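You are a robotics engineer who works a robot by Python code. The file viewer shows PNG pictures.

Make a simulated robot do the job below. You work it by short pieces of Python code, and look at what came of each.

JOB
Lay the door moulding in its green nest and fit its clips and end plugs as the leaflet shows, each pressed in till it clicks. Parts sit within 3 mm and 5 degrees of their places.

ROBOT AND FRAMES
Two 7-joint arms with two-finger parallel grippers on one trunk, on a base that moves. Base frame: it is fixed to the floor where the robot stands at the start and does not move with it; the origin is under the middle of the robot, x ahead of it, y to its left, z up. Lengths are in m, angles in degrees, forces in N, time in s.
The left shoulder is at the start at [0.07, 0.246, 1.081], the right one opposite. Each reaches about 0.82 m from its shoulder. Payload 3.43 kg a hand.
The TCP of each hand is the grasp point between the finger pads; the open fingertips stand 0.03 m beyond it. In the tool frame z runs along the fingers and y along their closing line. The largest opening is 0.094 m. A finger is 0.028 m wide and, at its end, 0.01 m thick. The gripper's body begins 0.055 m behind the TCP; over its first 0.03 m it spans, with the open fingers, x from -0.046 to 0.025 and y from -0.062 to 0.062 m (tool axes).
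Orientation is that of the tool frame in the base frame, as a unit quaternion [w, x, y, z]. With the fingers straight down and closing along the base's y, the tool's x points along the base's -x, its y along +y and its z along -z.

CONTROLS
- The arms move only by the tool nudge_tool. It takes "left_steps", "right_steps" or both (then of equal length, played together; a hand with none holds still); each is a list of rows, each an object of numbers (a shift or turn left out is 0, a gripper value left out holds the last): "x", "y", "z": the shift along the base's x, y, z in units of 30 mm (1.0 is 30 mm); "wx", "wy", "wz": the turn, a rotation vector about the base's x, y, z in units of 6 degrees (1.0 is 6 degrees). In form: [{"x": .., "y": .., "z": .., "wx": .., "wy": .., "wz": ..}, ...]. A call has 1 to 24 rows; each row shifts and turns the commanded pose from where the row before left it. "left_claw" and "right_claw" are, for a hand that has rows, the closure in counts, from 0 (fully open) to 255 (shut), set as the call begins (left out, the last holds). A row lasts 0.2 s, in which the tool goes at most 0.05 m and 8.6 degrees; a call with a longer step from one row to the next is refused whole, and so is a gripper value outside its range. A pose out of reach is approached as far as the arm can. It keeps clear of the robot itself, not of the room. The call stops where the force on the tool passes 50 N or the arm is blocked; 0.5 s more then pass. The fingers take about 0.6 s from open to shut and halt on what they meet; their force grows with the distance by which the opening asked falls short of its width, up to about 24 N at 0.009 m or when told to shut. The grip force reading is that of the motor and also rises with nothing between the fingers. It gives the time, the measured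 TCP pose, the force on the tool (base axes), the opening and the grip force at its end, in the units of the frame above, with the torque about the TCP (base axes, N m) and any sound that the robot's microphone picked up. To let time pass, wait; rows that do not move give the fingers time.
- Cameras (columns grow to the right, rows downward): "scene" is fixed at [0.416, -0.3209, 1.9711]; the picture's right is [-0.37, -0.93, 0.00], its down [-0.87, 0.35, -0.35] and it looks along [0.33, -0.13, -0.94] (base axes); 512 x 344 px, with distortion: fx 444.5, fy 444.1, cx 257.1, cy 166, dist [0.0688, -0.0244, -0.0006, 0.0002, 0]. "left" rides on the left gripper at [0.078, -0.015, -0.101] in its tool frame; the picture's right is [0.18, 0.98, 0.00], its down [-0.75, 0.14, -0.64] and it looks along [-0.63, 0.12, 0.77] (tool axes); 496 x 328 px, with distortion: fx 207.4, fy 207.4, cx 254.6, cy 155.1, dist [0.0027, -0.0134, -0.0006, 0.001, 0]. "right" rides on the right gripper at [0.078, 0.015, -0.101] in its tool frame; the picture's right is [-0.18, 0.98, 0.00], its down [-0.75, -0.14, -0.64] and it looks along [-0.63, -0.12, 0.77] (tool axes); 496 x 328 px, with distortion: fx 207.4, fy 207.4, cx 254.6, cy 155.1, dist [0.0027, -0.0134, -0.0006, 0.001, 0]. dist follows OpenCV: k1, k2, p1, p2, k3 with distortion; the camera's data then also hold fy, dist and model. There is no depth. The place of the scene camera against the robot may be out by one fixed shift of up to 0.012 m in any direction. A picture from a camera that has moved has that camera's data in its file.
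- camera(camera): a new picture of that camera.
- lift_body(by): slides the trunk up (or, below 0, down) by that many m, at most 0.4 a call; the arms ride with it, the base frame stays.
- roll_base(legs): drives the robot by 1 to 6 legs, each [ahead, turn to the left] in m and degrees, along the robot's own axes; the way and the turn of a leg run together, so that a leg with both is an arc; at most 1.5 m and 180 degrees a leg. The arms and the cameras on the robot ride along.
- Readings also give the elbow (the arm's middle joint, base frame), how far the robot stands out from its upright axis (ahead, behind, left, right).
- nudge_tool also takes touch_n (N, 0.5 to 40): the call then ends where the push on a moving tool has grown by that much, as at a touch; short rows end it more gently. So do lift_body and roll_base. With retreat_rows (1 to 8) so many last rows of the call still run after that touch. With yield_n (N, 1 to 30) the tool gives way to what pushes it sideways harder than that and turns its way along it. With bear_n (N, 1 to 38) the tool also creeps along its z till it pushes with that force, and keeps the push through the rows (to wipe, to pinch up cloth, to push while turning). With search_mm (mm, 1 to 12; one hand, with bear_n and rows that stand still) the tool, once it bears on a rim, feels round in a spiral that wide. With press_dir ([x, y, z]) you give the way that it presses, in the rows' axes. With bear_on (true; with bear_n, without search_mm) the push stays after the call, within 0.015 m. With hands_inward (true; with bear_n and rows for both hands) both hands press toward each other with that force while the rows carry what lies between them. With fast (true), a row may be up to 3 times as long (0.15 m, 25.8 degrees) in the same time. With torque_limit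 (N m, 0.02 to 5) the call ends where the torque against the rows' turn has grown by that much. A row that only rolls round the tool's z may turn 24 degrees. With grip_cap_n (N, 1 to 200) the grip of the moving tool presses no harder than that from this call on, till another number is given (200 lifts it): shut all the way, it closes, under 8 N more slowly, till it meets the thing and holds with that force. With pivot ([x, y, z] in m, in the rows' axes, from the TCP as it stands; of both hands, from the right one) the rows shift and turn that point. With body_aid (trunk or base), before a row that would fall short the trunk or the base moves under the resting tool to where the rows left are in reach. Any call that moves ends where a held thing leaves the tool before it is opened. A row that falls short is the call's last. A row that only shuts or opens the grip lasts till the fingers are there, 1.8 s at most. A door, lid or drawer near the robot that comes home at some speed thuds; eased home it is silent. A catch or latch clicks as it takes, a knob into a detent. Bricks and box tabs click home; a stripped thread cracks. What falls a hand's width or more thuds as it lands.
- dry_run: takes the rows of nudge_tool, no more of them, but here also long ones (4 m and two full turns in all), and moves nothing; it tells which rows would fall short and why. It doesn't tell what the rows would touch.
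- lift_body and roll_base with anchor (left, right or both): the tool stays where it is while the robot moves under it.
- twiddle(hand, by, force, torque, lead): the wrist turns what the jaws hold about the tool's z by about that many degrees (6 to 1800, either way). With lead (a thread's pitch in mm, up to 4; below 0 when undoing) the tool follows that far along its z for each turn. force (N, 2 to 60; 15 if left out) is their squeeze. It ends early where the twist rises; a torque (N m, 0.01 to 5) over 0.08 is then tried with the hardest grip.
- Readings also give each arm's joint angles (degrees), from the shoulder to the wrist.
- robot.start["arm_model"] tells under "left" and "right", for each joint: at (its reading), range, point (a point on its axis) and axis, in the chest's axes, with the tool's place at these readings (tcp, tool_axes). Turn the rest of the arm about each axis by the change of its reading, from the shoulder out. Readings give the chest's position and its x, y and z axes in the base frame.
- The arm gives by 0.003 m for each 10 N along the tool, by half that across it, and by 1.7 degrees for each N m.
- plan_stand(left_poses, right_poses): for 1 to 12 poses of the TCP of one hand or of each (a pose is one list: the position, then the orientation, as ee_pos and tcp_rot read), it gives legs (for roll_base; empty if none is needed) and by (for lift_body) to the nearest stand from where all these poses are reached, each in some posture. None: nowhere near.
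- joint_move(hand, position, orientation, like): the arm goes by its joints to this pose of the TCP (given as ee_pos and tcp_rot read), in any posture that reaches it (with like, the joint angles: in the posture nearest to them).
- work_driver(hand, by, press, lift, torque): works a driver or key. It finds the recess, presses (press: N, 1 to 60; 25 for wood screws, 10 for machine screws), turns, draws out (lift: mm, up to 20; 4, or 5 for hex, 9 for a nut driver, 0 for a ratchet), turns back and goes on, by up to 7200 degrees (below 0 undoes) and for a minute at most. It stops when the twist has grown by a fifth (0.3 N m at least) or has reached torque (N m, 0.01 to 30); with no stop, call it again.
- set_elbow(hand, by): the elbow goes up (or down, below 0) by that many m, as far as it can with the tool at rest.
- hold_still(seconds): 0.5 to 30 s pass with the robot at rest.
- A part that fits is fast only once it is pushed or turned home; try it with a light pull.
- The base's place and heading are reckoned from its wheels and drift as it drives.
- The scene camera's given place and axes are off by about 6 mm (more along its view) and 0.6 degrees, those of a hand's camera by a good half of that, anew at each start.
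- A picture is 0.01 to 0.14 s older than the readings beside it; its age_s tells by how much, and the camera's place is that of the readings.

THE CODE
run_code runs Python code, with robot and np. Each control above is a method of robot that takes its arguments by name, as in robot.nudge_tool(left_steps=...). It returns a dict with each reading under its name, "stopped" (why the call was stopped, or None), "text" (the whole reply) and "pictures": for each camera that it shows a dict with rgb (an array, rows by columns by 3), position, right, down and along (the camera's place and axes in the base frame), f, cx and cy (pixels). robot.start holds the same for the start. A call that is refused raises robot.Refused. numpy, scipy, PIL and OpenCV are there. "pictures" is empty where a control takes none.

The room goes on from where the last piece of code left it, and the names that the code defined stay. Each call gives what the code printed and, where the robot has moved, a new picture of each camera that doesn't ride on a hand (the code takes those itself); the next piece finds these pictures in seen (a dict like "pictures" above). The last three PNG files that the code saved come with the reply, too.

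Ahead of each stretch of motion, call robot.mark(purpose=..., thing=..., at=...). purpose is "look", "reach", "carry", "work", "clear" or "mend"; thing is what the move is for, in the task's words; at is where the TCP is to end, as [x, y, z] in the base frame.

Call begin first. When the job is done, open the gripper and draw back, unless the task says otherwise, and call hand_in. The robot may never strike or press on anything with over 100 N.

Request:
begin()

```text
The code runs in /workdir/runs/start0.
t: 0.0
left_ee_pos: [0.5889, 0.0309, 1.1677]
left_tcp_rot: [0.002, 0.0, 1.0, 0.0]
left_wrist_force: [0.8, -0.1, -0.4]
left_moment: [0.0, -0.01, -0.02]
left_width: 0.0941
left_finger_force: 0.0
left_joint angles: [129.5, -14.5, 29.3, 22.8, 35.7, -134.6, 75.6]
left_elbow: [0.3015, 0.1602, 1.2369]
right_ee_pos: [0.4367, -0.4027, 1.1351]
right_tcp_rot: [0.0, 0.0, 1.0, 0.0]
right_wrist_force: [0.2, 0.1, -0.5]
right_moment: [0.01, -0.01, 0.0]
right_width: 0.0941
right_finger_force: 0.2
right_joint angles: [169.6, -4.7, -29.7, 94.5, 37.7, -94.4, -2.2]
right_elbow: [0.1462, -0.2363, 1.361]
trunk travel left (down, up): [-0.661, 0.179]
robot x, y, heading: [0.0011, 0.0015, 0.1]
stands out: [0.64, 0.272, 0.312, 0.465]
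chest position: [0.0012, -0.0005, 1.0793]
chest axes: [[1.0, 0.0, -0.0001], [0.0, 1.0, 0.0001], [0.0001, -0.0001, 1.0]]
at 0 s; pictures: scene
```

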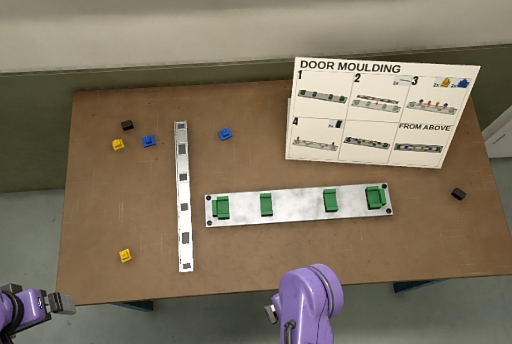

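```python
from PIL import Image
import cv2
print(robot.start.keys())
print(robot.start['arm_model'])
P={}
for c in ['scene','left','right']:
    r=robot.camera(camera=c)
    p=r['pictures'][c]; P[c]=p
    print(c,{k:v for k,v in p.items() if k!='rgb'})
    im=Image.fromarray(p['rgb']); im=im.resize((im.width*3,im.height*3),Image.LANCZOS); im.save(c+'.png')
```

```text
dict_keys(['stopped', 'text', 't', 'left_ee_pos', 'left_tcp_rot', 'left_wrist_force', 'left_moment', 'left_width', 'left_finger_force', 'left_joint angles', 'left_elbow', 'right_ee_pos', 'right_tcp_rot', 'right_wrist_force', 'right_moment', 'right_width', 'right_finger_force', 'right_joint angles', 'right_elbow', 'trunk travel left (down, up)', 'robot x, y, heading', 'stands out', 'chest position', 'chest axes', 'pictures', 'arm_model'])
{'left': {'at': [129.51, -14.5, 29.26, 22.78, 35.7, -134.56, 75.61], 'range': [[-66.0, 170.0], [-23.0, 147.0], [-147.0, 147.0], [2.0, 144.0], [-164.0, 164.0], [-164.0, 164.0], [-172.0, 172.0]], 'point': [[0.0698, 0.1772, 0.0001], [0.0698, 0.2464, 0.0], [0.1347, 0.2247, 0.0536], [0.2997, 0.1599, 0.1562], [0.3885, 0.1256, 0.2135], [0.5857, 0.0314, 0.2765], [0.5858, 0.0314, 0.2215]], 'axis': [[0.0, -1.0, 0.0001], [-0.6364, 0.0001, 0.7714], [-0.7468, 0.2504, -0.6161], [0.4796, 0.8446, -0.2381], [-0.867, 0.4141, -0.2773], [-0.8394, -0.2153, 0.4991], [-0.0014, 0.0005, 1.0]], 'slides': [False, False, False, False, False, False, False], 'tcp': [0.586, 0.0314, 0.0865], 'tool_axes': [[-1.0, -0.0003, -0.0014], [-0.0003, 1.0, -0.0005], [0.0014, -0.0005, -1.0]]}, 'right': {'at': [169.6, -4.72, -29.72, 94.47, 37.73, -94.39, -2.21], 'range': [[-66.0, 170.0], [-23.0, 147.0], [-147.0, 147.0], [2.0, 144.0], [-164.0, 164.0], [-164.0, 164.0], [-172.0, 172.0]], 'point': [[0.0698, -0.1769, 0.0001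], [0.0698, -0.2461, 0.0001], [0.0855, -0.239, 0.0853], [0.1474, -0.2369, 0.2805], [0.2452, -0.2891, 0.2886], [0.4374, -0.4026, 0.2448], [0.4374, -0.4026, 0.1898]], 'axis': [[0.0, -1.0, 0.0001], [0.9836, 0.0, -0.1804], [0.1798, 0.0824, 0.9803], [0.4748, 0.8655, -0.1598], [0.8449, -0.499, -0.1925], [-0.0331, -0.8654, -0.4999], [0.0002, -0.0003, -1.0]], 'slides': [False, False, False, False, False, False, False], 'tcp': [0.4374, -0.4026, 0.0548], 'tool_axes': [[-1.0, -0.0002, -0.0002], [-0.0002, 1.0, -0.0003], [0.0002, -0.0003, -1.0]]}}
scene {'position': array([ 0.416 , -0.3209,  1.9711]), 'right': array([-0.373 , -0.9278,  0.    ]), 'down': array([-0.869 ,  0.3494, -0.3505]), 'along': array([ 0.3252, -0.1308, -0.9366]), 'f': 444.5, 'cx': 257.1, 'cy': 166.0, 'fy': 444.1, 'dist': array([ 0.0688, -0.0244, -0.0006,  0.0002,  0.    ]), 'model': 'radial', 'age_s': 0.019}
left {'position': array([0.5072, 0.0175, 1.2688]), 'right': array([-1.846e-01,  9.828e-01, -6.000e-04]), 'down': array([0.7524, 0.1418, 0.6432]), 'along': array([ 0.6323,  0.1182, -0.7656]), 'f': 207.4, 'cx': 254.6, 'cy': 155.1, 'fy': 207.4, 'dist': array([ 0.0027, -0.0134, -0.0006,  0.001 ,  0.    ]), 'model': 'radial', 'age_s': 0.027}
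right {'position': array([ 0.3605, -0.388 ,  1.2372]), 'right': array([ 0.1842,  0.9828, -0.001 ]), 'down': array([ 0.7536, -0.1405,  0.6422]), 'along': array([ 0.631 , -0.1191, -0.7666]), 'f': 207.4, 'cx': 254.6, 'cy': 155.1, 'fy': 207.4, 'dist': array([ 0.0027, -0.0134, -0.0006,  0.001 ,  0.    ]), 'model': 'radial', 'age_s': 0.039}
at 0 s; pictures: scene.png, left.png, right.png
```

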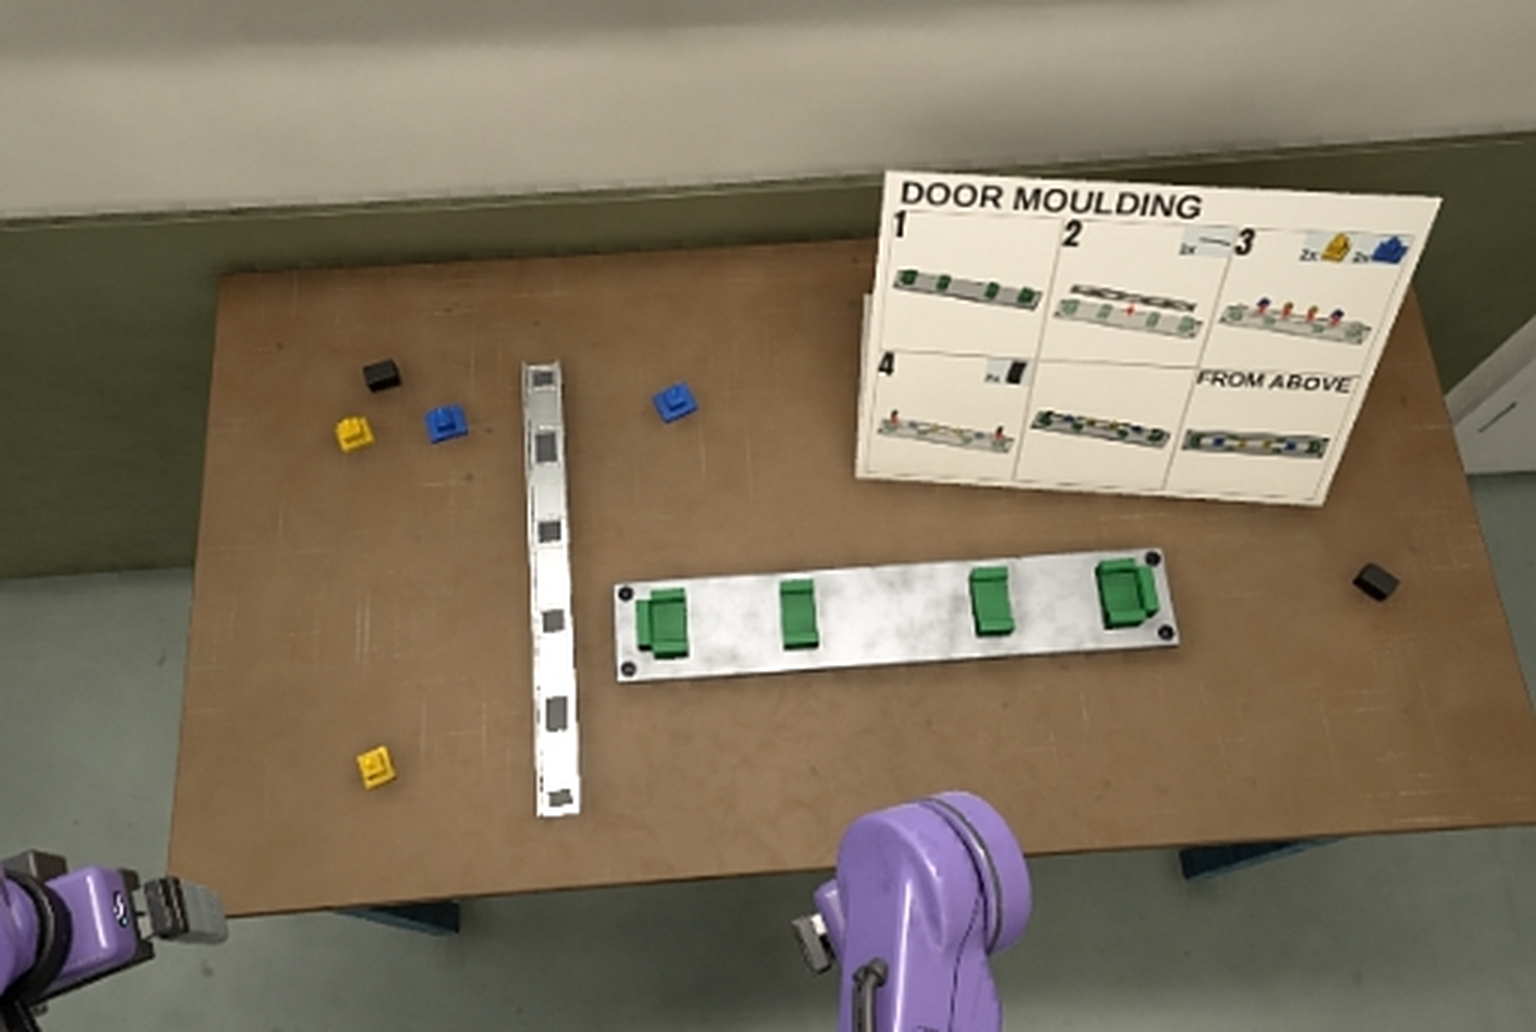

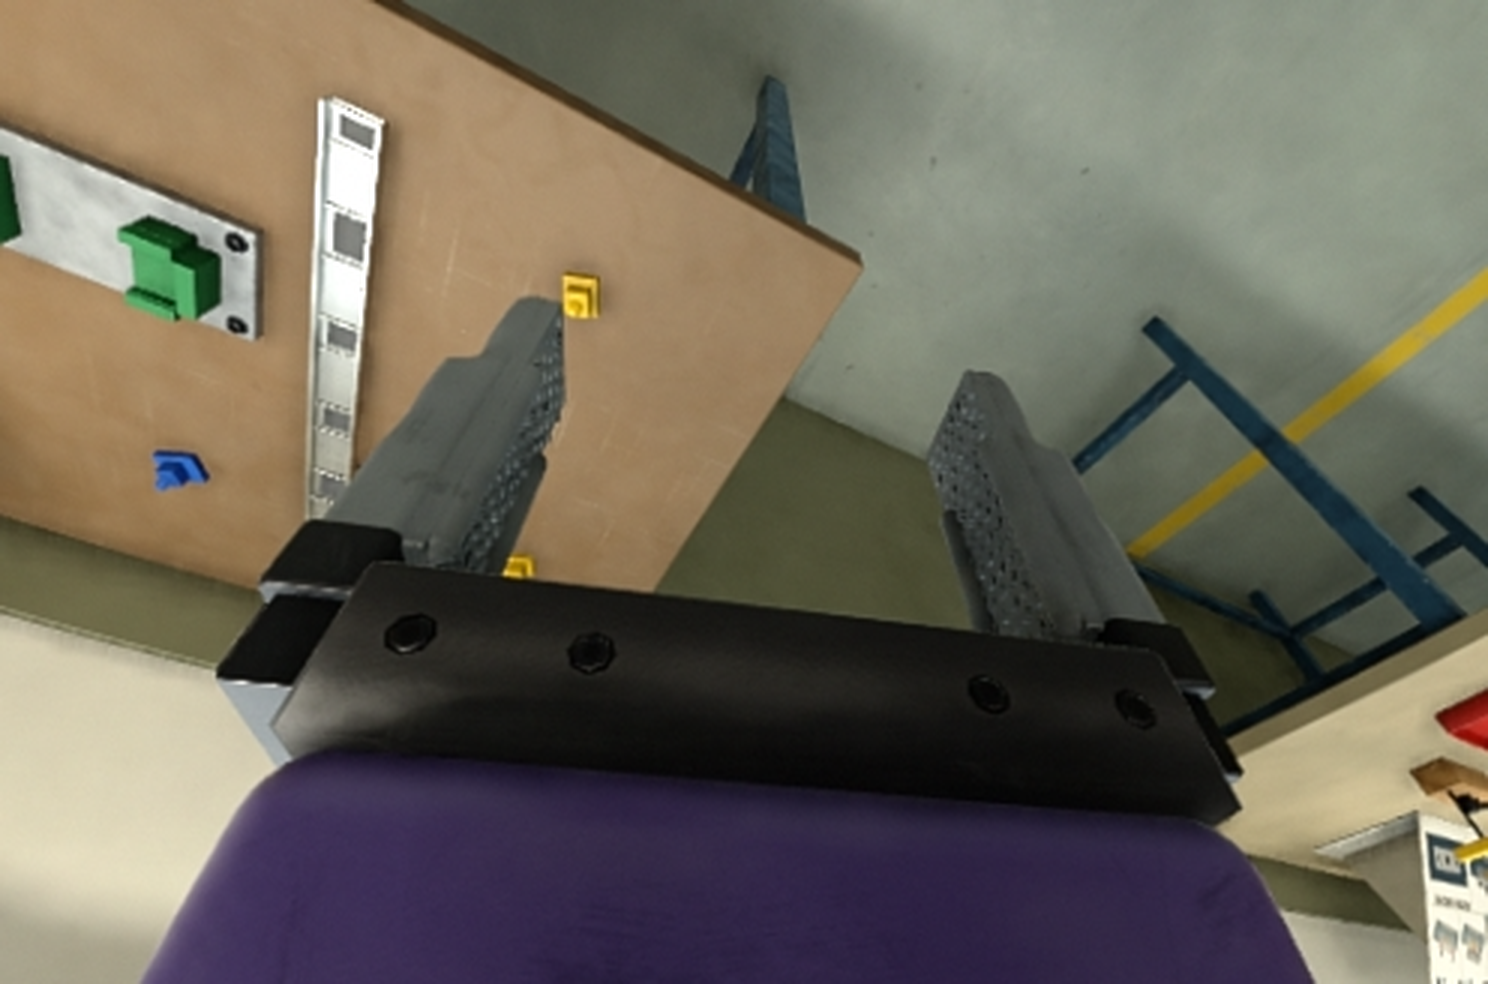

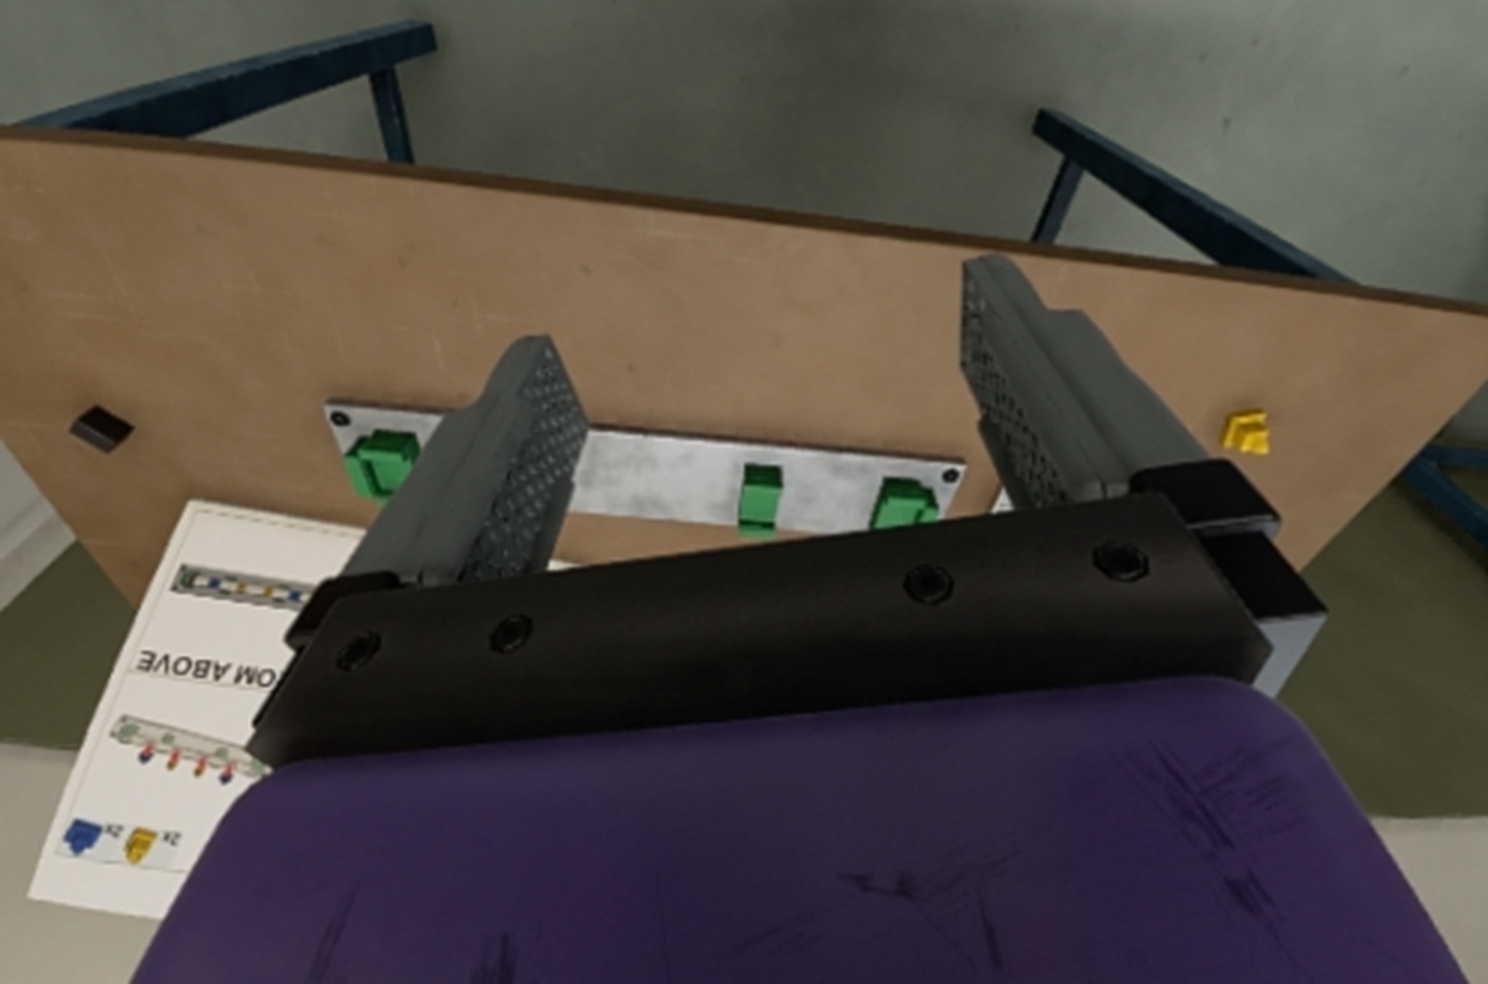

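```python
from scipy.spatial.transform import Rotation as Rot
def grab(c,n=1):
    ims=[]
    for i in range(n):
        p=robot.camera(camera=c)['pictures'][c]; ims.append(p['rgb'].astype(float))
    p=dict(p); p['rgb']=np.clip(np.mean(ims,0),0,255).round().astype(np.uint8); p['sd']=np.std(ims,0).mean()
    return p
def K(p): return np.array([[p['f'],0,p['cx']],[0,p['fy'],p['cy']],[0,0,1.]])
def Rm(p): return np.array([p['right'],p['down'],p['along']])
def ray(p,uv):
    n=cv2.undistortPoints(np.array([[uv]],float),K(p),np.array(p['dist'],float)).ravel()
    d=Rm(p).T@np.array([n[0],n[1],1]); return d/np.linalg.norm(d)
def onz(p,uv,z):
    d=ray(p,uv); return p['position']+d*(z-p['position'][2])/d[2]
def proj(p,X):
    X=np.atleast_2d(np.array(X,float)); Xc=(X-p['position'])@Rm(p).T
    uv,_=cv2.projectPoints(Xc,np.zeros(3),np.zeros(3),K(p),np.array(p['dist'],float)); return uv.reshape(-1,2)
def tri(obs):
    A=np.zeros((3,3));b=np.zeros(3)
    for p,uv in obs:
        d=ray(p,uv);M=np.eye(3)-np.outer(d,d);A+=M;b+=M@p['position']
    X=np.linalg.solve(A,b)
    return X,[np.round(proj(p,X)[0]-uv,1) for p,uv in obs]
def crop(p,box,s,name,grid=False):
    x0,y0,x1,y1=box
    im=Image.fromarray(p['rgb'][y0:y1,x0:x1]).resize(((x1-x0)*s,(y1-y0)*s),Image.BICUBIC)
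    im.save(name); return im
S0=grab('scene',8);L0=grab('left',4);R0=grab('right',4)
print(S0['sd'],L0['sd'])
crop(S0,(280,50,490,175),7,'a.png')
crop(S0,(100,110,250,280),7,'b.png')
crop(R0,(0,160,130,310),8,'c.png').rotate(180).save('c.png')
f=lambda u,v:((u+.5)/3-.5,(v+.5)/3-.5)
print(tri([(S0,f(628,668)),(L0,f(236,241)),(R0,f(950,475))]))
print(tri([(S0,f(626,594)),(L0,f(236,325))]))
print(tri([(S0,f(1165,632)),(R0,f(339,418))]))
print(tri([(S0,f(376,767)),(L0,f(581,296)),(R0,f(1248,432))]))
```

```text
0.7150880805168653 5.08055994825783
(array([ 0.71222084, -0.30282427,  0.85643343]), [array([-1.7, -1.8]), array([-1.2, -3.9]), array([-0.4,  0.6])])
(array([ 0.77535791, -0.32257824,  0.86047451]), [array([-2.2, -2.3]), array([-2.1, -3.8])])
(array([ 0.56163705, -0.73800645,  0.87155337]), [array([0.6, 0.3]), array([0.8, 0.3])])
(array([ 0.71155945, -0.07879066,  0.85435967]), [array([-3., -1.]), array([-1.7, -3.5]), array([-1.2,  0.6])])
at 0 s; pictures: a.png, b.png, c.png
```

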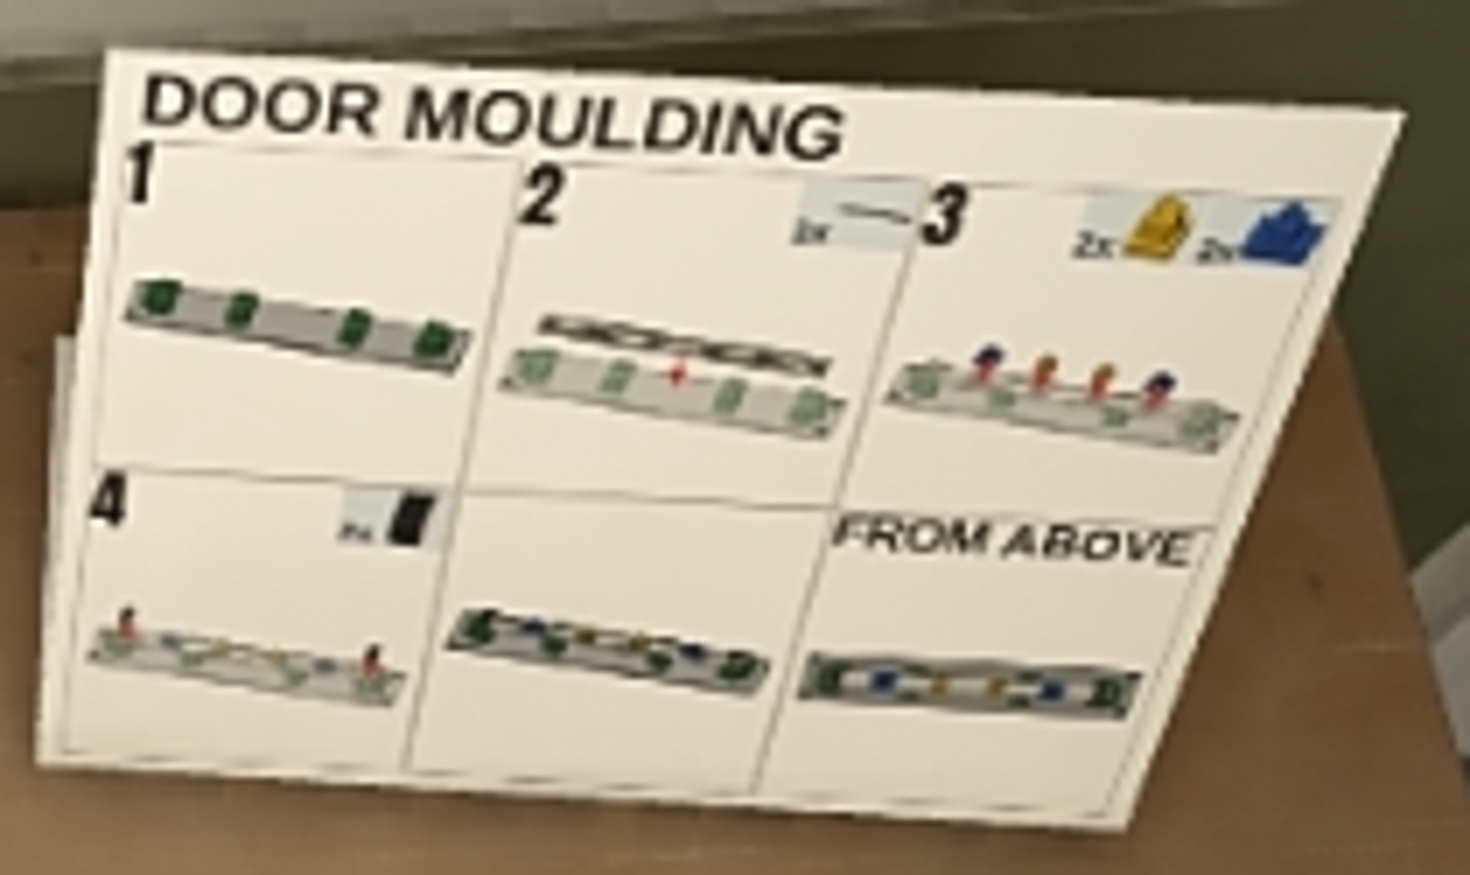

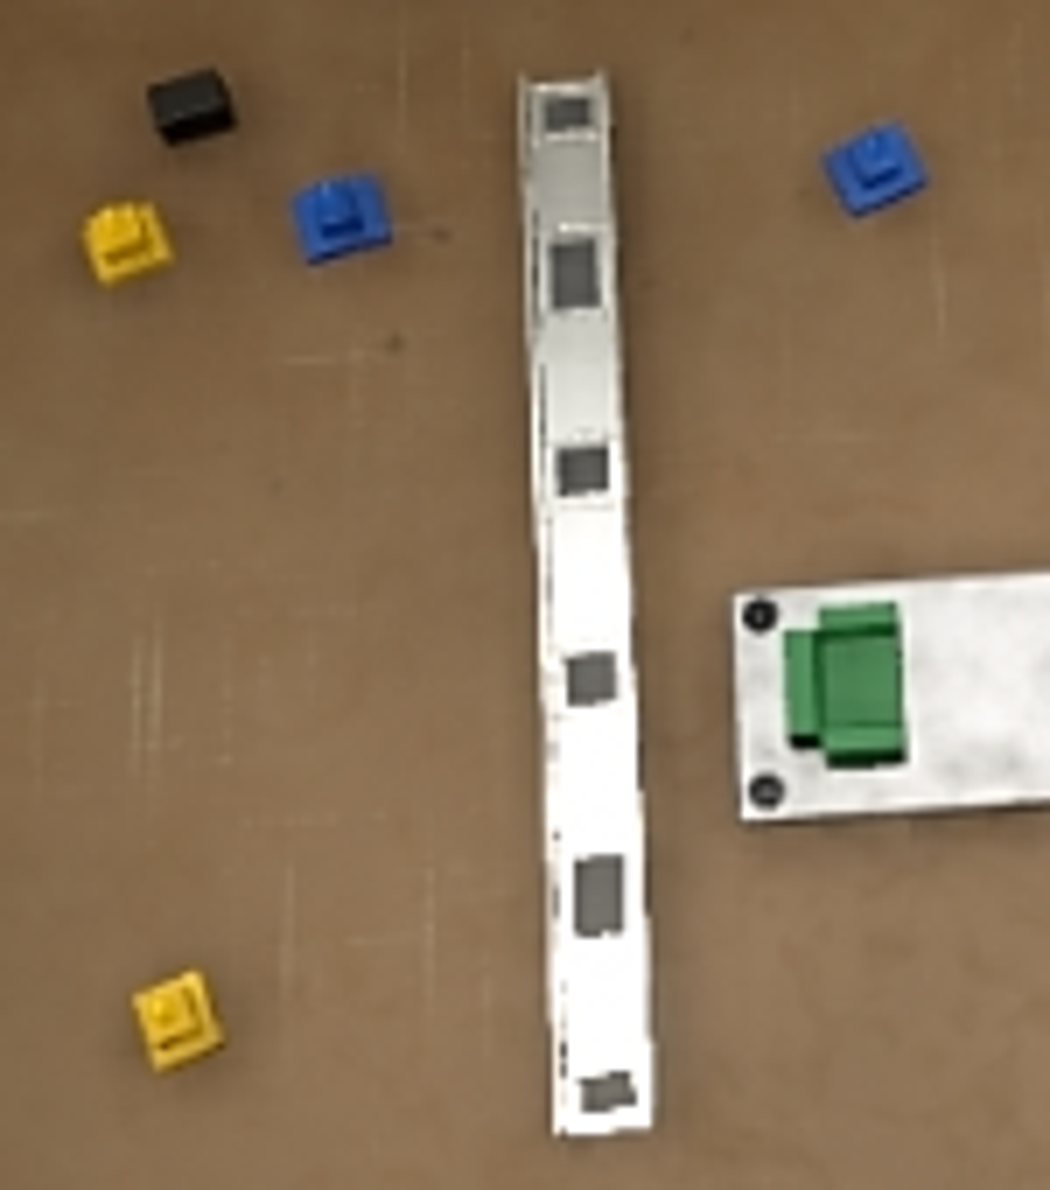

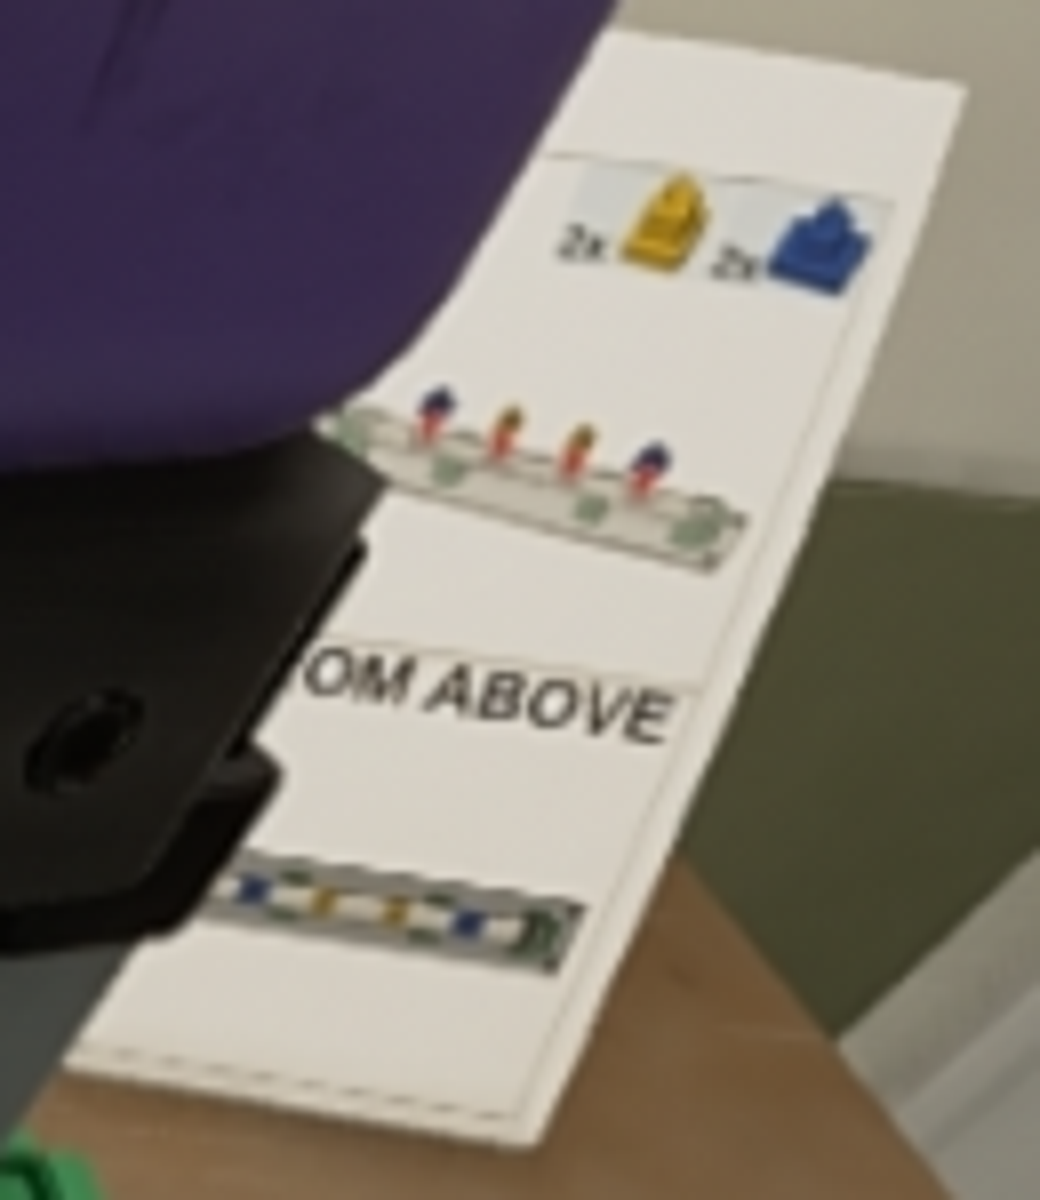

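```python
ZT=0.85
pts={'tblNL':(168,916),'tblNR':(1535,822),'tblFL':(218,272),'tblFR':(1400,218),'m_far':(542,378),'m2':(546,447),'m3':(549,530),'m4':(553,620),'m5':(556,713),'m_near':(560,797),
'y1':(376,767),'y2':(355,434),'b1':(446,423),'b2':(675,402),'k1':(382,376),'k2':(1376,582),'s1':(626,594),'s2':(628,668),'s3':(1152,558),'s4':(1165,632),'leafL':(857,477),'leafR':(1323,505)}
for k,v in pts.items(): print(k,onz(S0,f(*v),ZT+0.005).round(3))
def ortho(p,z,c,ang,w,h,res,name=None):
    # view with 'up' along heading ang(deg); c centre
    a=np.radians(ang); up=np.array([np.cos(a),np.sin(a),0]); rt=np.array([np.sin(a),-np.cos(a),0])
    W=int(w/res);H=int(h/res)
    u,v=np.meshgrid((np.arange(W)-W/2)*res,(H/2-np.arange(H))*res)
    X=np.array([c[0],c[1],z])+u[...,None]*rt+v[...,None]*up
    Xc=(X-p['position'])@Rm(p).T
    x=Xc[...,0]/Xc[...,2];y=Xc[...,1]/Xc[...,2];k1,k2,p1,p2,k3=p['dist'];r2=x*x+y*y
    d=1+k1*r2+k2*r2*r2
    xd=x*d+2*p1*x*y+p2*(r2+2*x*x);yd=y*d+p1*(r2+2*y*y)+2*p2*x*y
    mx=(xd*p['f']+p['cx']).astype(np.float32);my=(yd*p['fy']+p['cy']).astype(np.float32)
    bad=(Xc[...,2]<=0)|(r2>3); mx[bad]=-9
    im=cv2.remap(p['rgb'],mx,my,cv2.INTER_CUBIC)
    if name: Image.fromarray(im).save(name)
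    return im
ortho(S0,ZT,(0.7,-0.45),-19,1.4,0.9,0.001,'a.png')
a=crop(S0,(440,178,476,208),16,'b.png');b=crop(S0,(110,110,146,140),16,'b.png');c=crop(R0,(16,128,52,158),16,'b.png')
W=Image.new('RGB',(576*3,480));W.paste(a,(0,0));W.paste(b,(576,0));W.paste(c,(1152,0));W.save('b.png')
L0=grab('left',12)
crop(L0,(0,20,220,200),6,'c.png')
```

```text
tblNL [0.655 0.096 0.855]
tblNR [ 0.318 -0.941  0.855]
tblFL [ 1.21  -0.078  0.855]
tblFR [ 0.846 -1.138  0.855]
m_far [ 0.993 -0.324  0.855]
m2 [ 0.927 -0.306  0.855]
m3 [ 0.85  -0.283  0.855]
m4 [ 0.771 -0.26   0.855]
m5 [ 0.693 -0.236  0.855]
m_near [ 0.626 -0.217  0.855]
y1 [ 0.706 -0.085  0.855]
y2 [ 1.002 -0.15   0.855]
b1 [ 0.983 -0.229  0.855]
b2 [ 0.925 -0.429  0.855]
k1 [ 1.05  -0.189  0.855]
k2 [ 0.538 -0.931  0.855]
s1 [ 0.769 -0.326  0.855]
s2 [ 0.707 -0.305  0.855]
s3 [ 0.629 -0.764  0.855]
s4 [ 0.565 -0.743  0.855]
leafL [ 0.795 -0.555  0.855]
leafR [ 0.617 -0.925  0.855]
at 0 s; pictures: a.png, b.png, c.png
```

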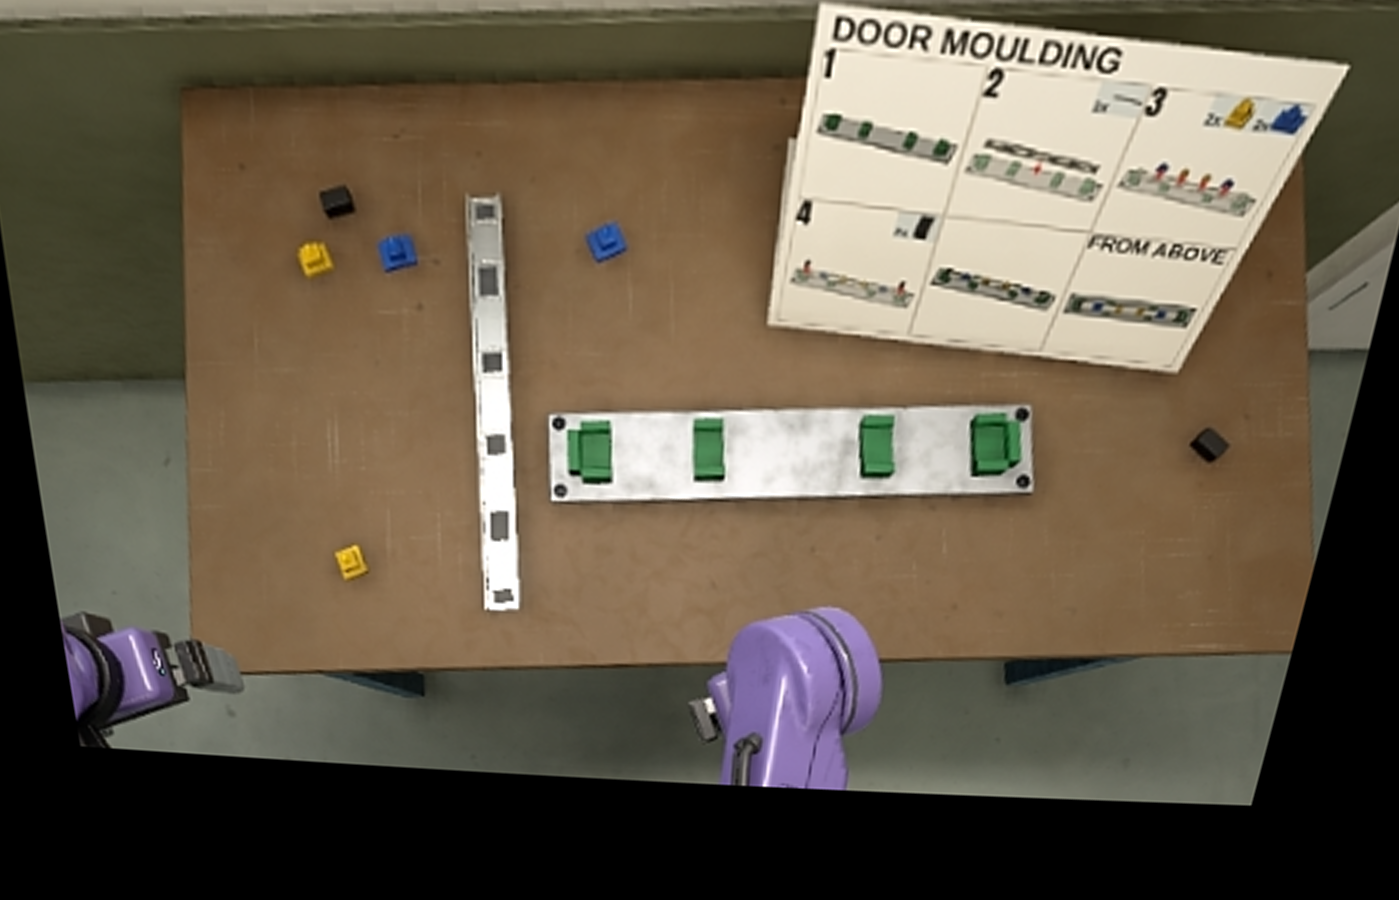

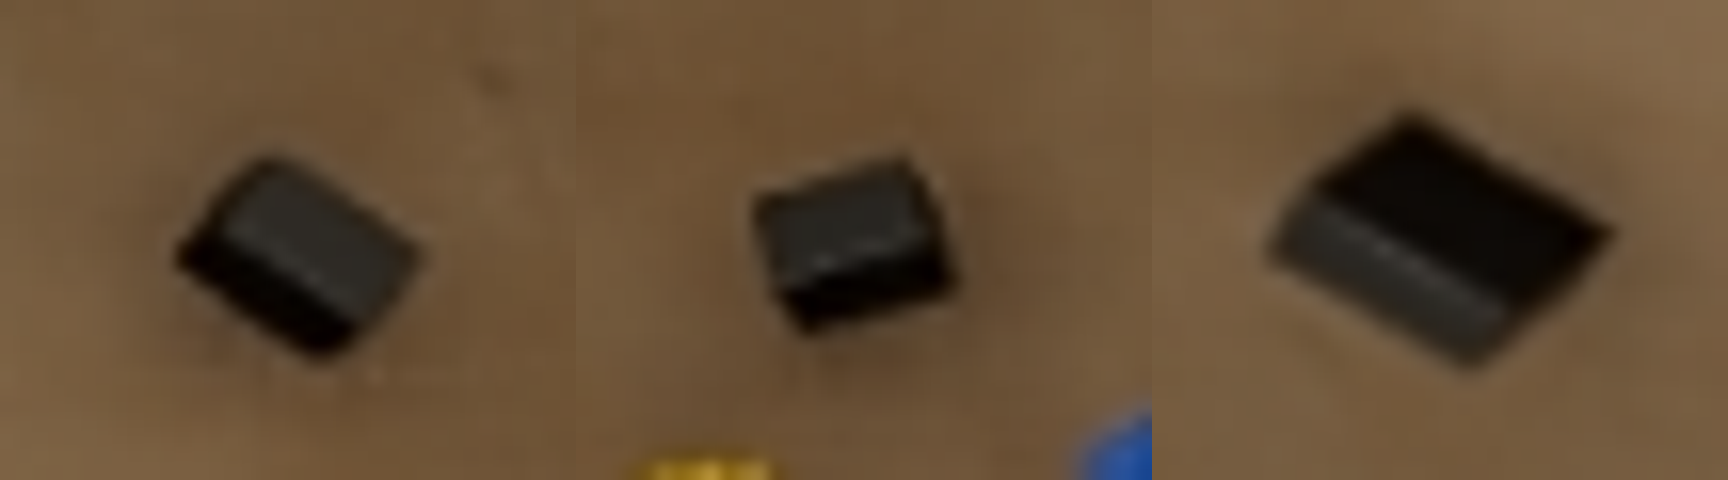

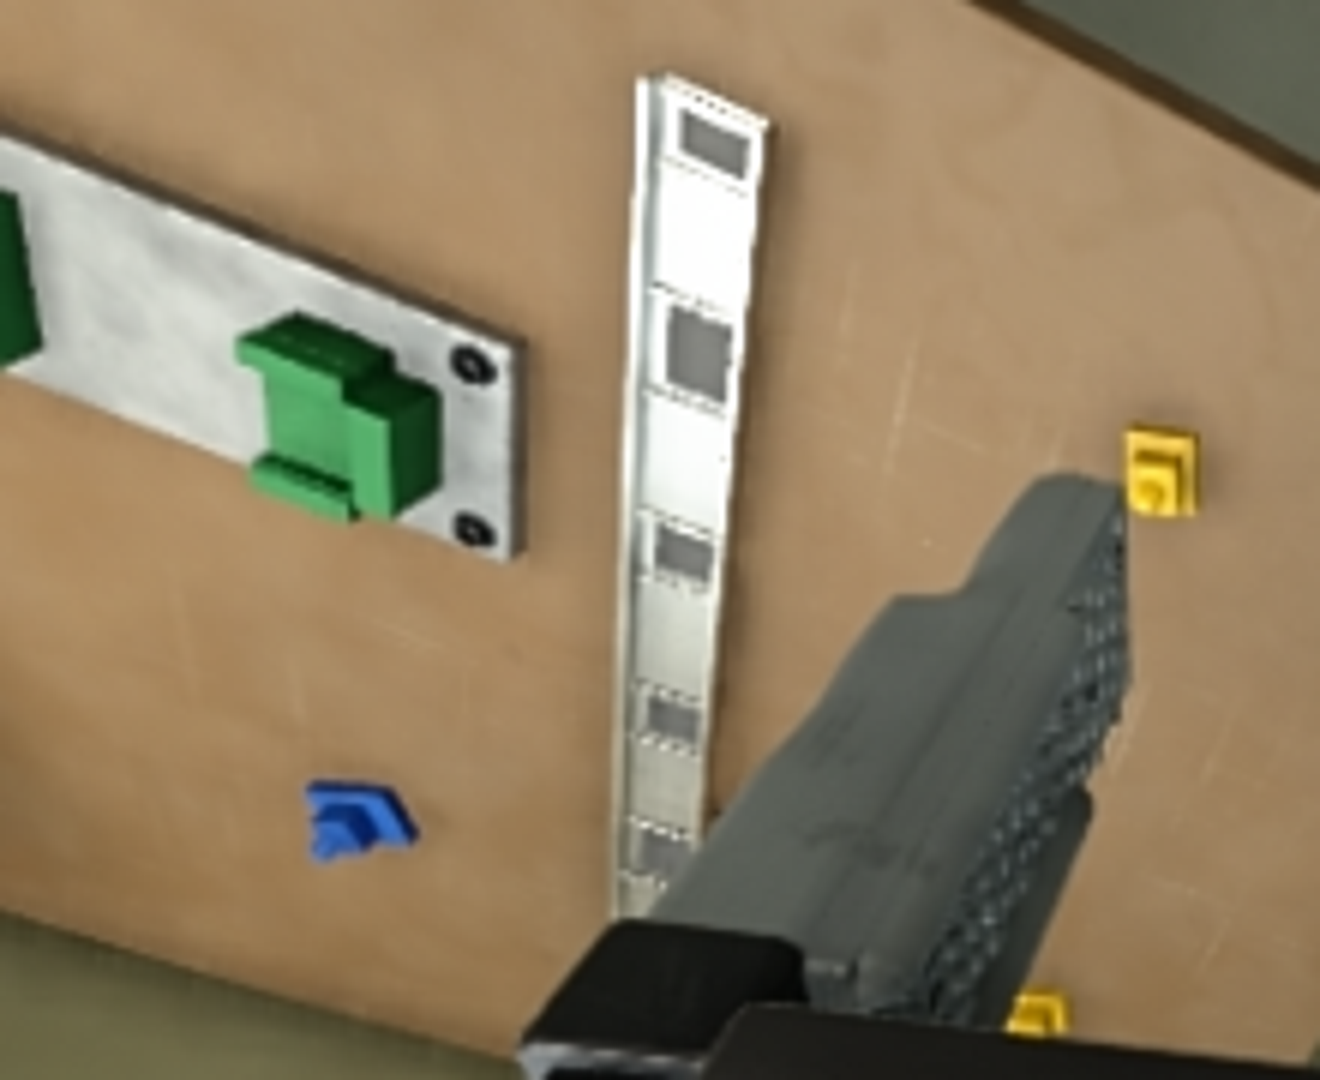

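```python
HT=-18.0
a=np.radians(HT); EV=np.array([np.cos(a),np.sin(a),0]); EU=np.array([np.sin(a),-np.cos(a),0]); O=np.array([0.6675,-0.5345,0])
def uv(X): return np.array([(X-O)@EU,(X-O)@EV,X[2]]).round(3)
def W(u,v,z): return O+u*EU+v*EV+np.array([0,0,z])
for k,v in pts.items(): print(k,uv(onz(S0,f(*v),ZT+0.005)))
print('robot',uv(np.zeros(3)))
print('feet',uv(onz(R0,f(432,35),0.03)),uv(onz(R0,f(1040,118),0.03)),uv(onz(S0,f(458,920),0.03)),uv(onz(S0,f(1185,865),0.03)),uv(onz(L0,f(772,80),0.03)))
R_DOWN=Rot.from_quat([0,1,0,0])
def Ryaw(y): return Rot.from_euler('z',y,degrees=True)*R_DOWN
def q(R): x=R.as_quat(); return [x[3],x[0],x[1],x[2]]
def pose(X,y): return [float(t) for t in list(X)+q(Ryaw(y))]
Lp=[pose(W(-0.3,0.05,0.88),-16),pose(W(0,0,0.9),72),pose(W(-0.45,0.255,0.885),-18),pose(W(-0.44,-0.1,0.885),-18),pose(W(0.04,0,0.92),-18),pose(W(-0.19,0,0.92),-18)]
Rp=[pose(W(-0.18,0.21,0.885),0),pose(W(0.42,0,0.885),-18),pose(W(0.12,0,0.92),-18),pose(W(0.19,0,0.92),-18)]
print(robot.plan_stand(left_poses=Lp,right_poses=Rp)['text'])
print(robot.plan_stand(left_poses=Lp)['text'])
print(robot.plan_stand(left_poses=Lp+[pose(W(0.12,0,0.92),-18)],right_poses=Rp[1:])['text'])
```

```text
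tblNL [-0.596 -0.206  0.855]
tblNR [ 0.495 -0.207  0.855]
tblFL [-0.602  0.375  0.855]
tblFR [0.519 0.356 0.855]
m_far [-0.301  0.245  0.855]
m2 [-0.298  0.176  0.855]
m3 [-0.296  0.096  0.855]
m4 [-0.293  0.013  0.855]
m5 [-0.291 -0.068  0.855]
m_near [-0.289 -0.138  0.855]
y1 [-0.439 -0.102  0.855]
y2 [-0.469  0.2    0.855]
b1 [-0.388  0.205  0.855]
b2 [-0.18   0.213  0.855]
k1 [-0.447  0.256  0.855]
k2 [ 0.417 -0.     0.855]
s1 [-0.23   0.032  0.855]
s2 [-0.23  -0.034  0.855]
s3 [0.23  0.034 0.855]
s4 [ 0.23  -0.033  0.855]
leafL [-0.02   0.127  0.855]
leafR [0.387 0.073 0.855]
robot [-0.302 -0.8    0.   ]
feet [ 0.475 -0.162  0.03 ] [-0.542 -0.172  0.03 ] [-0.55 -0.17  0.03] [ 0.462 -0.165  0.03 ] [-0.571 -0.172  0.03 ]
legs: None
by: None
legs: [[0.0, -50.2], [0.5858, 0.0], [0.0, 35.2]]
by: 0.1
legs: [[0.0, -51.3], [0.4802, 0.0], [0.0, 21.3]]
by: -0.1
at 0 s; pictures: scene
```

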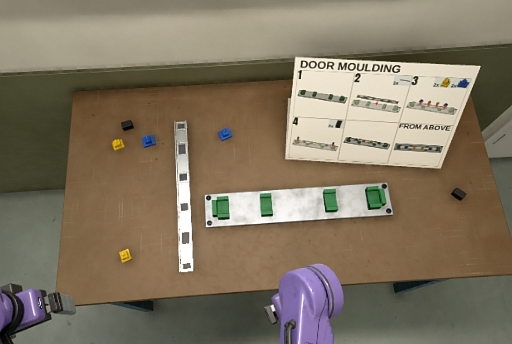

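```python
from scipy.optimize import least_squares
AM=robot.start['arm_model']
def rotm(ax,a):
    x,y,z=ax;c=np.cos(a);s=np.sin(a);C=1-c
    return np.array([[c+x*x*C,x*y*C-z*s,x*z*C+y*s],[y*x*C+z*s,c+y*y*C,y*z*C-x*s],[z*x*C-y*s,z*y*C+x*s,c+z*z*C]])
MM={h:dict(at=np.array(AM[h]['at']),rg=np.array(AM[h]['range']),pt=np.array(AM[h]['point']),ax=np.array([np.array(a)/np.linalg.norm(a) for a in AM[h]['axis']]),tcp=np.array(AM[h]['tcp']),R=np.array(AM[h]['tool_axes']).T) for h in AM}
def fk(h,j):
    m=MM[h];R=np.eye(3);t=np.zeros(3);ps=[];axs=[]
    for i in range(7):
        ps.append(R@m['pt'][i]+t);axs.append(R@m['ax'][i])
        Ri=rotm(m['ax'][i],np.radians(j[i]-m['at'][i]));ti=m['pt'][i]-Ri@m['pt'][i]
        t=R@ti+t;R=R@Ri
    return R@m['tcp']+t,R@m['R'],np.array(ps),np.array(axs)
def ik(h,X,R,j0,n=80):
    j=np.array(j0,float);m=MM[h]
    for it in range(n):
        p,Rc,ps,axs=fk(h,j)
        e=np.r_[X-p,0.3*Rot.from_matrix(R@Rc.T).as_rotvec()]
        if np.linalg.norm(e)<2e-4:break
        J=np.vstack([np.cross(axs,p-ps).T,0.3*axs.T])
        d=J.T@np.linalg.solve(J@J.T+4e-4*np.eye(6),e)
        for i in range(7):
            if (j[i]<=m['rg'][i,0]+3.01 and d[i]<0) or (j[i]>=m['rg'][i,1]-3.01 and d[i]>0): J[:,i]=0
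        d=J.T@np.linalg.solve(J@J.T+4e-4*np.eye(6),e)
        d=np.degrees(d);d*=min(1,12/np.abs(d).max());j=np.clip(j+d,m['rg'][:,0]+3,m['rg'][:,1]-3)
    return j,np.linalg.norm(e),ps
# reach map in chest frame, fingers down
for dz in [-0.19,-0.26,-0.33]:
  print('dz',dz)
  for h,sg in [('left',1),('right',-1)]:
    out=[]
    for y in [-0.3,-0.2,-0.1,0,0.1,0.25,0.4,0.5,0.6]:
        j=MM[h]['at'];best=None
        for x in np.arange(0.36,0.76,0.01):
            j,e,ps=ik(h,np.array([x,y*sg,dz]),Ryaw(0).as_matrix(),j)
            if e<1e-3:best=round(x,2)
        out.append((y,float(best) if best else None))
    print(h,out)
```

```text
dz -0.19
left [(-0.3, None), (-0.2, 0.43), (-0.1, 0.58), (0, 0.64), (0.1, 0.68), (0.25, 0.69), (0.4, 0.67), (0.5, 0.64), (0.6, 0.58)]
right [(-0.3, None), (-0.2, 0.43), (-0.1, 0.58), (0, 0.64), (0.1, 0.68), (0.25, 0.69), (0.4, 0.67), (0.5, 0.64), (0.6, 0.58)]
dz -0.26
left [(-0.3, None), (-0.2, 0.43), (-0.1, 0.58), (0, 0.64), (0.1, 0.67), (0.25, 0.69), (0.4, 0.67), (0.5, 0.64), (0.6, 0.58)]
right [(-0.3, None), (-0.2, 0.43), (-0.1, 0.58), (0, 0.64), (0.1, 0.67), (0.25, 0.69), (0.4, 0.67), (0.5, 0.64), (0.6, 0.58)]
dz -0.33
left [(-0.3, None), (-0.2, 0.41), (-0.1, 0.56), (0, 0.63), (0.1, 0.66), (0.25, 0.68), (0.4, 0.66), (0.5, 0.62), (0.6, 0.56)]
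right [(-0.3, None), (-0.2, 0.41), (-0.1, 0.56), (0, 0.63), (0.1, 0.66), (0.25, 0.68), (0.4, 0.66), (0.5, 0.62), (0.6, 0.56)]
at 0 s; pictures: none, as the robot has not moved
```

```python
print('leaf top',uv(tri([(S0,f(1441,199)),(R0,f(28,897))])[0]),'bottom',uv(tri([(S0,f(1323,505)),(R0,f(189,501))])[0]))
def tochest(X,yaw,st,zc):
    B=W(st[0],st[1],zc);hd=HT+st[2];Rz=Rot.from_euler('z',hd,degrees=True).as_matrix()
    return Rz.T@(X-B),Ryaw(yaw-hd).as_matrix()
LT=[(-0.447,0.256,0.885),(-0.469,0.2,0.885),(-0.439,-0.102,0.885),(-0.18,0.213,0.885),(0.122,0,0.92),(0.122,0,0.98),(-0.192,0,0.92)]
RT=[(0.417,0,0.885),(0.192,0,0.92)]
def ok(h,t,st,zc,dv=(0,0)):
    X,R=tochest(W(t[0]+dv[0],t[1]+dv[1],t[2]),HT,st,zc)
    j,e,ps=ik(h,X,R,MM[h]['at'] if h=='right' else [120,-5,20,60,30,-120,60],60);return e<1e-3,j
for hd in [0,-10,-20,-30]:
  for v0 in [-0.40,-0.43,-0.46]:
    row=[]
    for u0 in [-0.22,-0.16,-0.10,-0.04]:
        st=(u0,v0,hd)
        m1=max([-1]+[int(d*100) for d in [0,0.02,0.04,0.06,0.08] if ok('left',LT[0],st,1.08,(-d*.4,d*.9))[0]])
        m2=max([-1]+[int(d*100) for d in [0,0.03,0.06,0.09,0.12,0.15] if ok('left',LT[4],st,1.08,(d,0))[0]])
        m3=max([-1]+[int(d*100) for d in [0,0.02,0.04,0.06,0.08] if ok('right',RT[0],st,1.08,(d*.6,d*.8))[0]])
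        row.append((u0,m1,m2,m3))
    print(hd,v0,row)
```

```text
leaf top [0.399 0.213 1.119] bottom [0.382 0.068 0.868]
0 -0.4 [(-0.22, 4, -1, 8), (-0.16, 4, -1, 8), (-0.1, 2, -1, 8), (-0.04, 2, 3, 8)]
0 -0.43 [(-0.22, 0, -1, 8), (-0.16, 0, -1, 8), (-0.1, 0, -1, 8), (-0.04, -1, 3, 8)]
0 -0.46 [(-0.22, -1, -1, 6), (-0.16, -1, -1, 8), (-0.1, -1, -1, 8), (-0.04, -1, 0, 8)]
-10 -0.4 [(-0.22, 8, -1, 8), (-0.16, 8, -1, 8), (-0.1, 6, 3, 8), (-0.04, 4, 9, 8)]
-10 -0.43 [(-0.22, 4, -1, 6), (-0.16, 4, -1, 8), (-0.1, 4, 3, 8), (-0.04, 2, 9, 8)]
-10 -0.46 [(-0.22, 2, -1, 4), (-0.16, 2, -1, 8), (-0.1, 0, 3, 8), (-0.04, -1, 9, 8)]
-20 -0.4 [(-0.22, 8, -1, 6), (-0.16, 8, 3, 8), (-0.1, 8, 9, 8), (-0.04, 8, 15, 8)]
-20 -0.43 [(-0.22, 8, -1, 2), (-0.16, 8, 3, 6), (-0.1, 6, 9, 8), (-0.04, 4, 15, 8)]
-20 -0.46 [(-0.22, 6, -1, 0), (-0.16, 4, 3, 4), (-0.1, 4, 9, 8), (-0.04, 2, 15, 8)]
-30 -0.4 [(-0.22, 8, 3, 2), (-0.16, 8, 9, 6), (-0.1, 8, 15, 8), (-0.04, 8, 15, 8)]
-30 -0.43 [(-0.22, 8, 3, 0), (-0.16, 8, 9, 2), (-0.1, 8, 15, 6), (-0.04, 6, 15, 8)]
-30 -0.46 [(-0.22, 8, 3, -1), (-0.16, 8, 9, 0), (-0.1, 6, 15, 4), (-0.04, 4, 15, 6)]
at 0 s; pictures: none, as the robot has not moved
```

```python
ST=(-0.10,-0.43,-20);B=W(ST[0],ST[1],0);hd=HT+ST[2]
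def drive(legs):
    x=np.array([0.0011,0.0015]);h=np.radians(0.1)
    for d,t in legs:
        t=np.radians(t);x=x+d*np.sinc(t/2/np.pi)*np.array([np.cos(h+t/2),np.sin(h+t/2)]);h+=t
    return x,np.degrees(h)
s=least_squares(lambda p:drive([(0.07,p[0]),(p[1],hd-0.1-p[0])])[0]-B[:2],[-55,0.35]).x
legs=[[0.07,float(s[0])],[float(s[1]),float(hd-0.1-s[0])]];print(legs,B)
end=B+Rot.from_euler('z',hd,degrees=True).apply([0.589,0.031,1.168])
robot.mark(purpose='reach',thing='door moulding',at=[float(t) for t in end])
r=robot.roll_base(legs=legs);print(r['text'])
def big(p,name,s=3): Image.fromarray(p['rgb']).resize((p['rgb'].shape[1]*s,p['rgb'].shape[0]*s),Image.BICUBIC).save(name)
S1=grab('scene',4);L1=grab('left',10);R1=grab('right',6);big(L1,'a.png');big(R1,'b.png');big(S1,'c.png')
```

```text
[[0.07, -61.78966342184929], [0.3609203633708566, 23.68966342184929]] [ 0.2894474  -0.30651704  0.        ]
t: 5.5
left_ee_pos: [0.772, -0.6542, 1.1671]
left_tcp_rot: [-0.001, 0.33, 0.944, 0.0]
left_wrist_force: [0.5, 0.6, -0.5]
left_moment: [0.02, 0.01, 0.02]
left_width: 0.0941
left_finger_force: 0.1
left_joint angles: [129.1, -14.7, 29.3, 22.1, 36.0, -135.2, 76.0]
left_elbow: [0.6286, -0.3788, 1.2364]
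right_ee_pos: [0.3853, -0.902, 1.1357]
right_tcp_rot: [-0.001, 0.329, 0.944, 0.001]
right_wrist_force: [-0.3, -0.7, 0.0]
right_moment: [-0.01, 0.03, 0.0]
right_width: 0.0941
right_finger_force: 0.1
right_joint angles: [169.6, -4.7, -29.7, 94.5, 37.7, -94.4, -2.2]
right_elbow: [0.2596, -0.5927, 1.3595]
trunk travel left (down, up): [-0.661, 0.179]
robot x, y, heading: [0.2944, -0.3125, -38.4]
stands out: [0.641, 0.272, 0.313, 0.464]
chest position: [0.2935, -0.3127, 1.0816]
chest axes: [[0.7826, -0.6225, -0.0011], [0.6225, 0.7826, -0.0001], [0.0009, -0.0006, 1.0]]
at 5 s; pictures: scene, a.png, b.png, c.png
```

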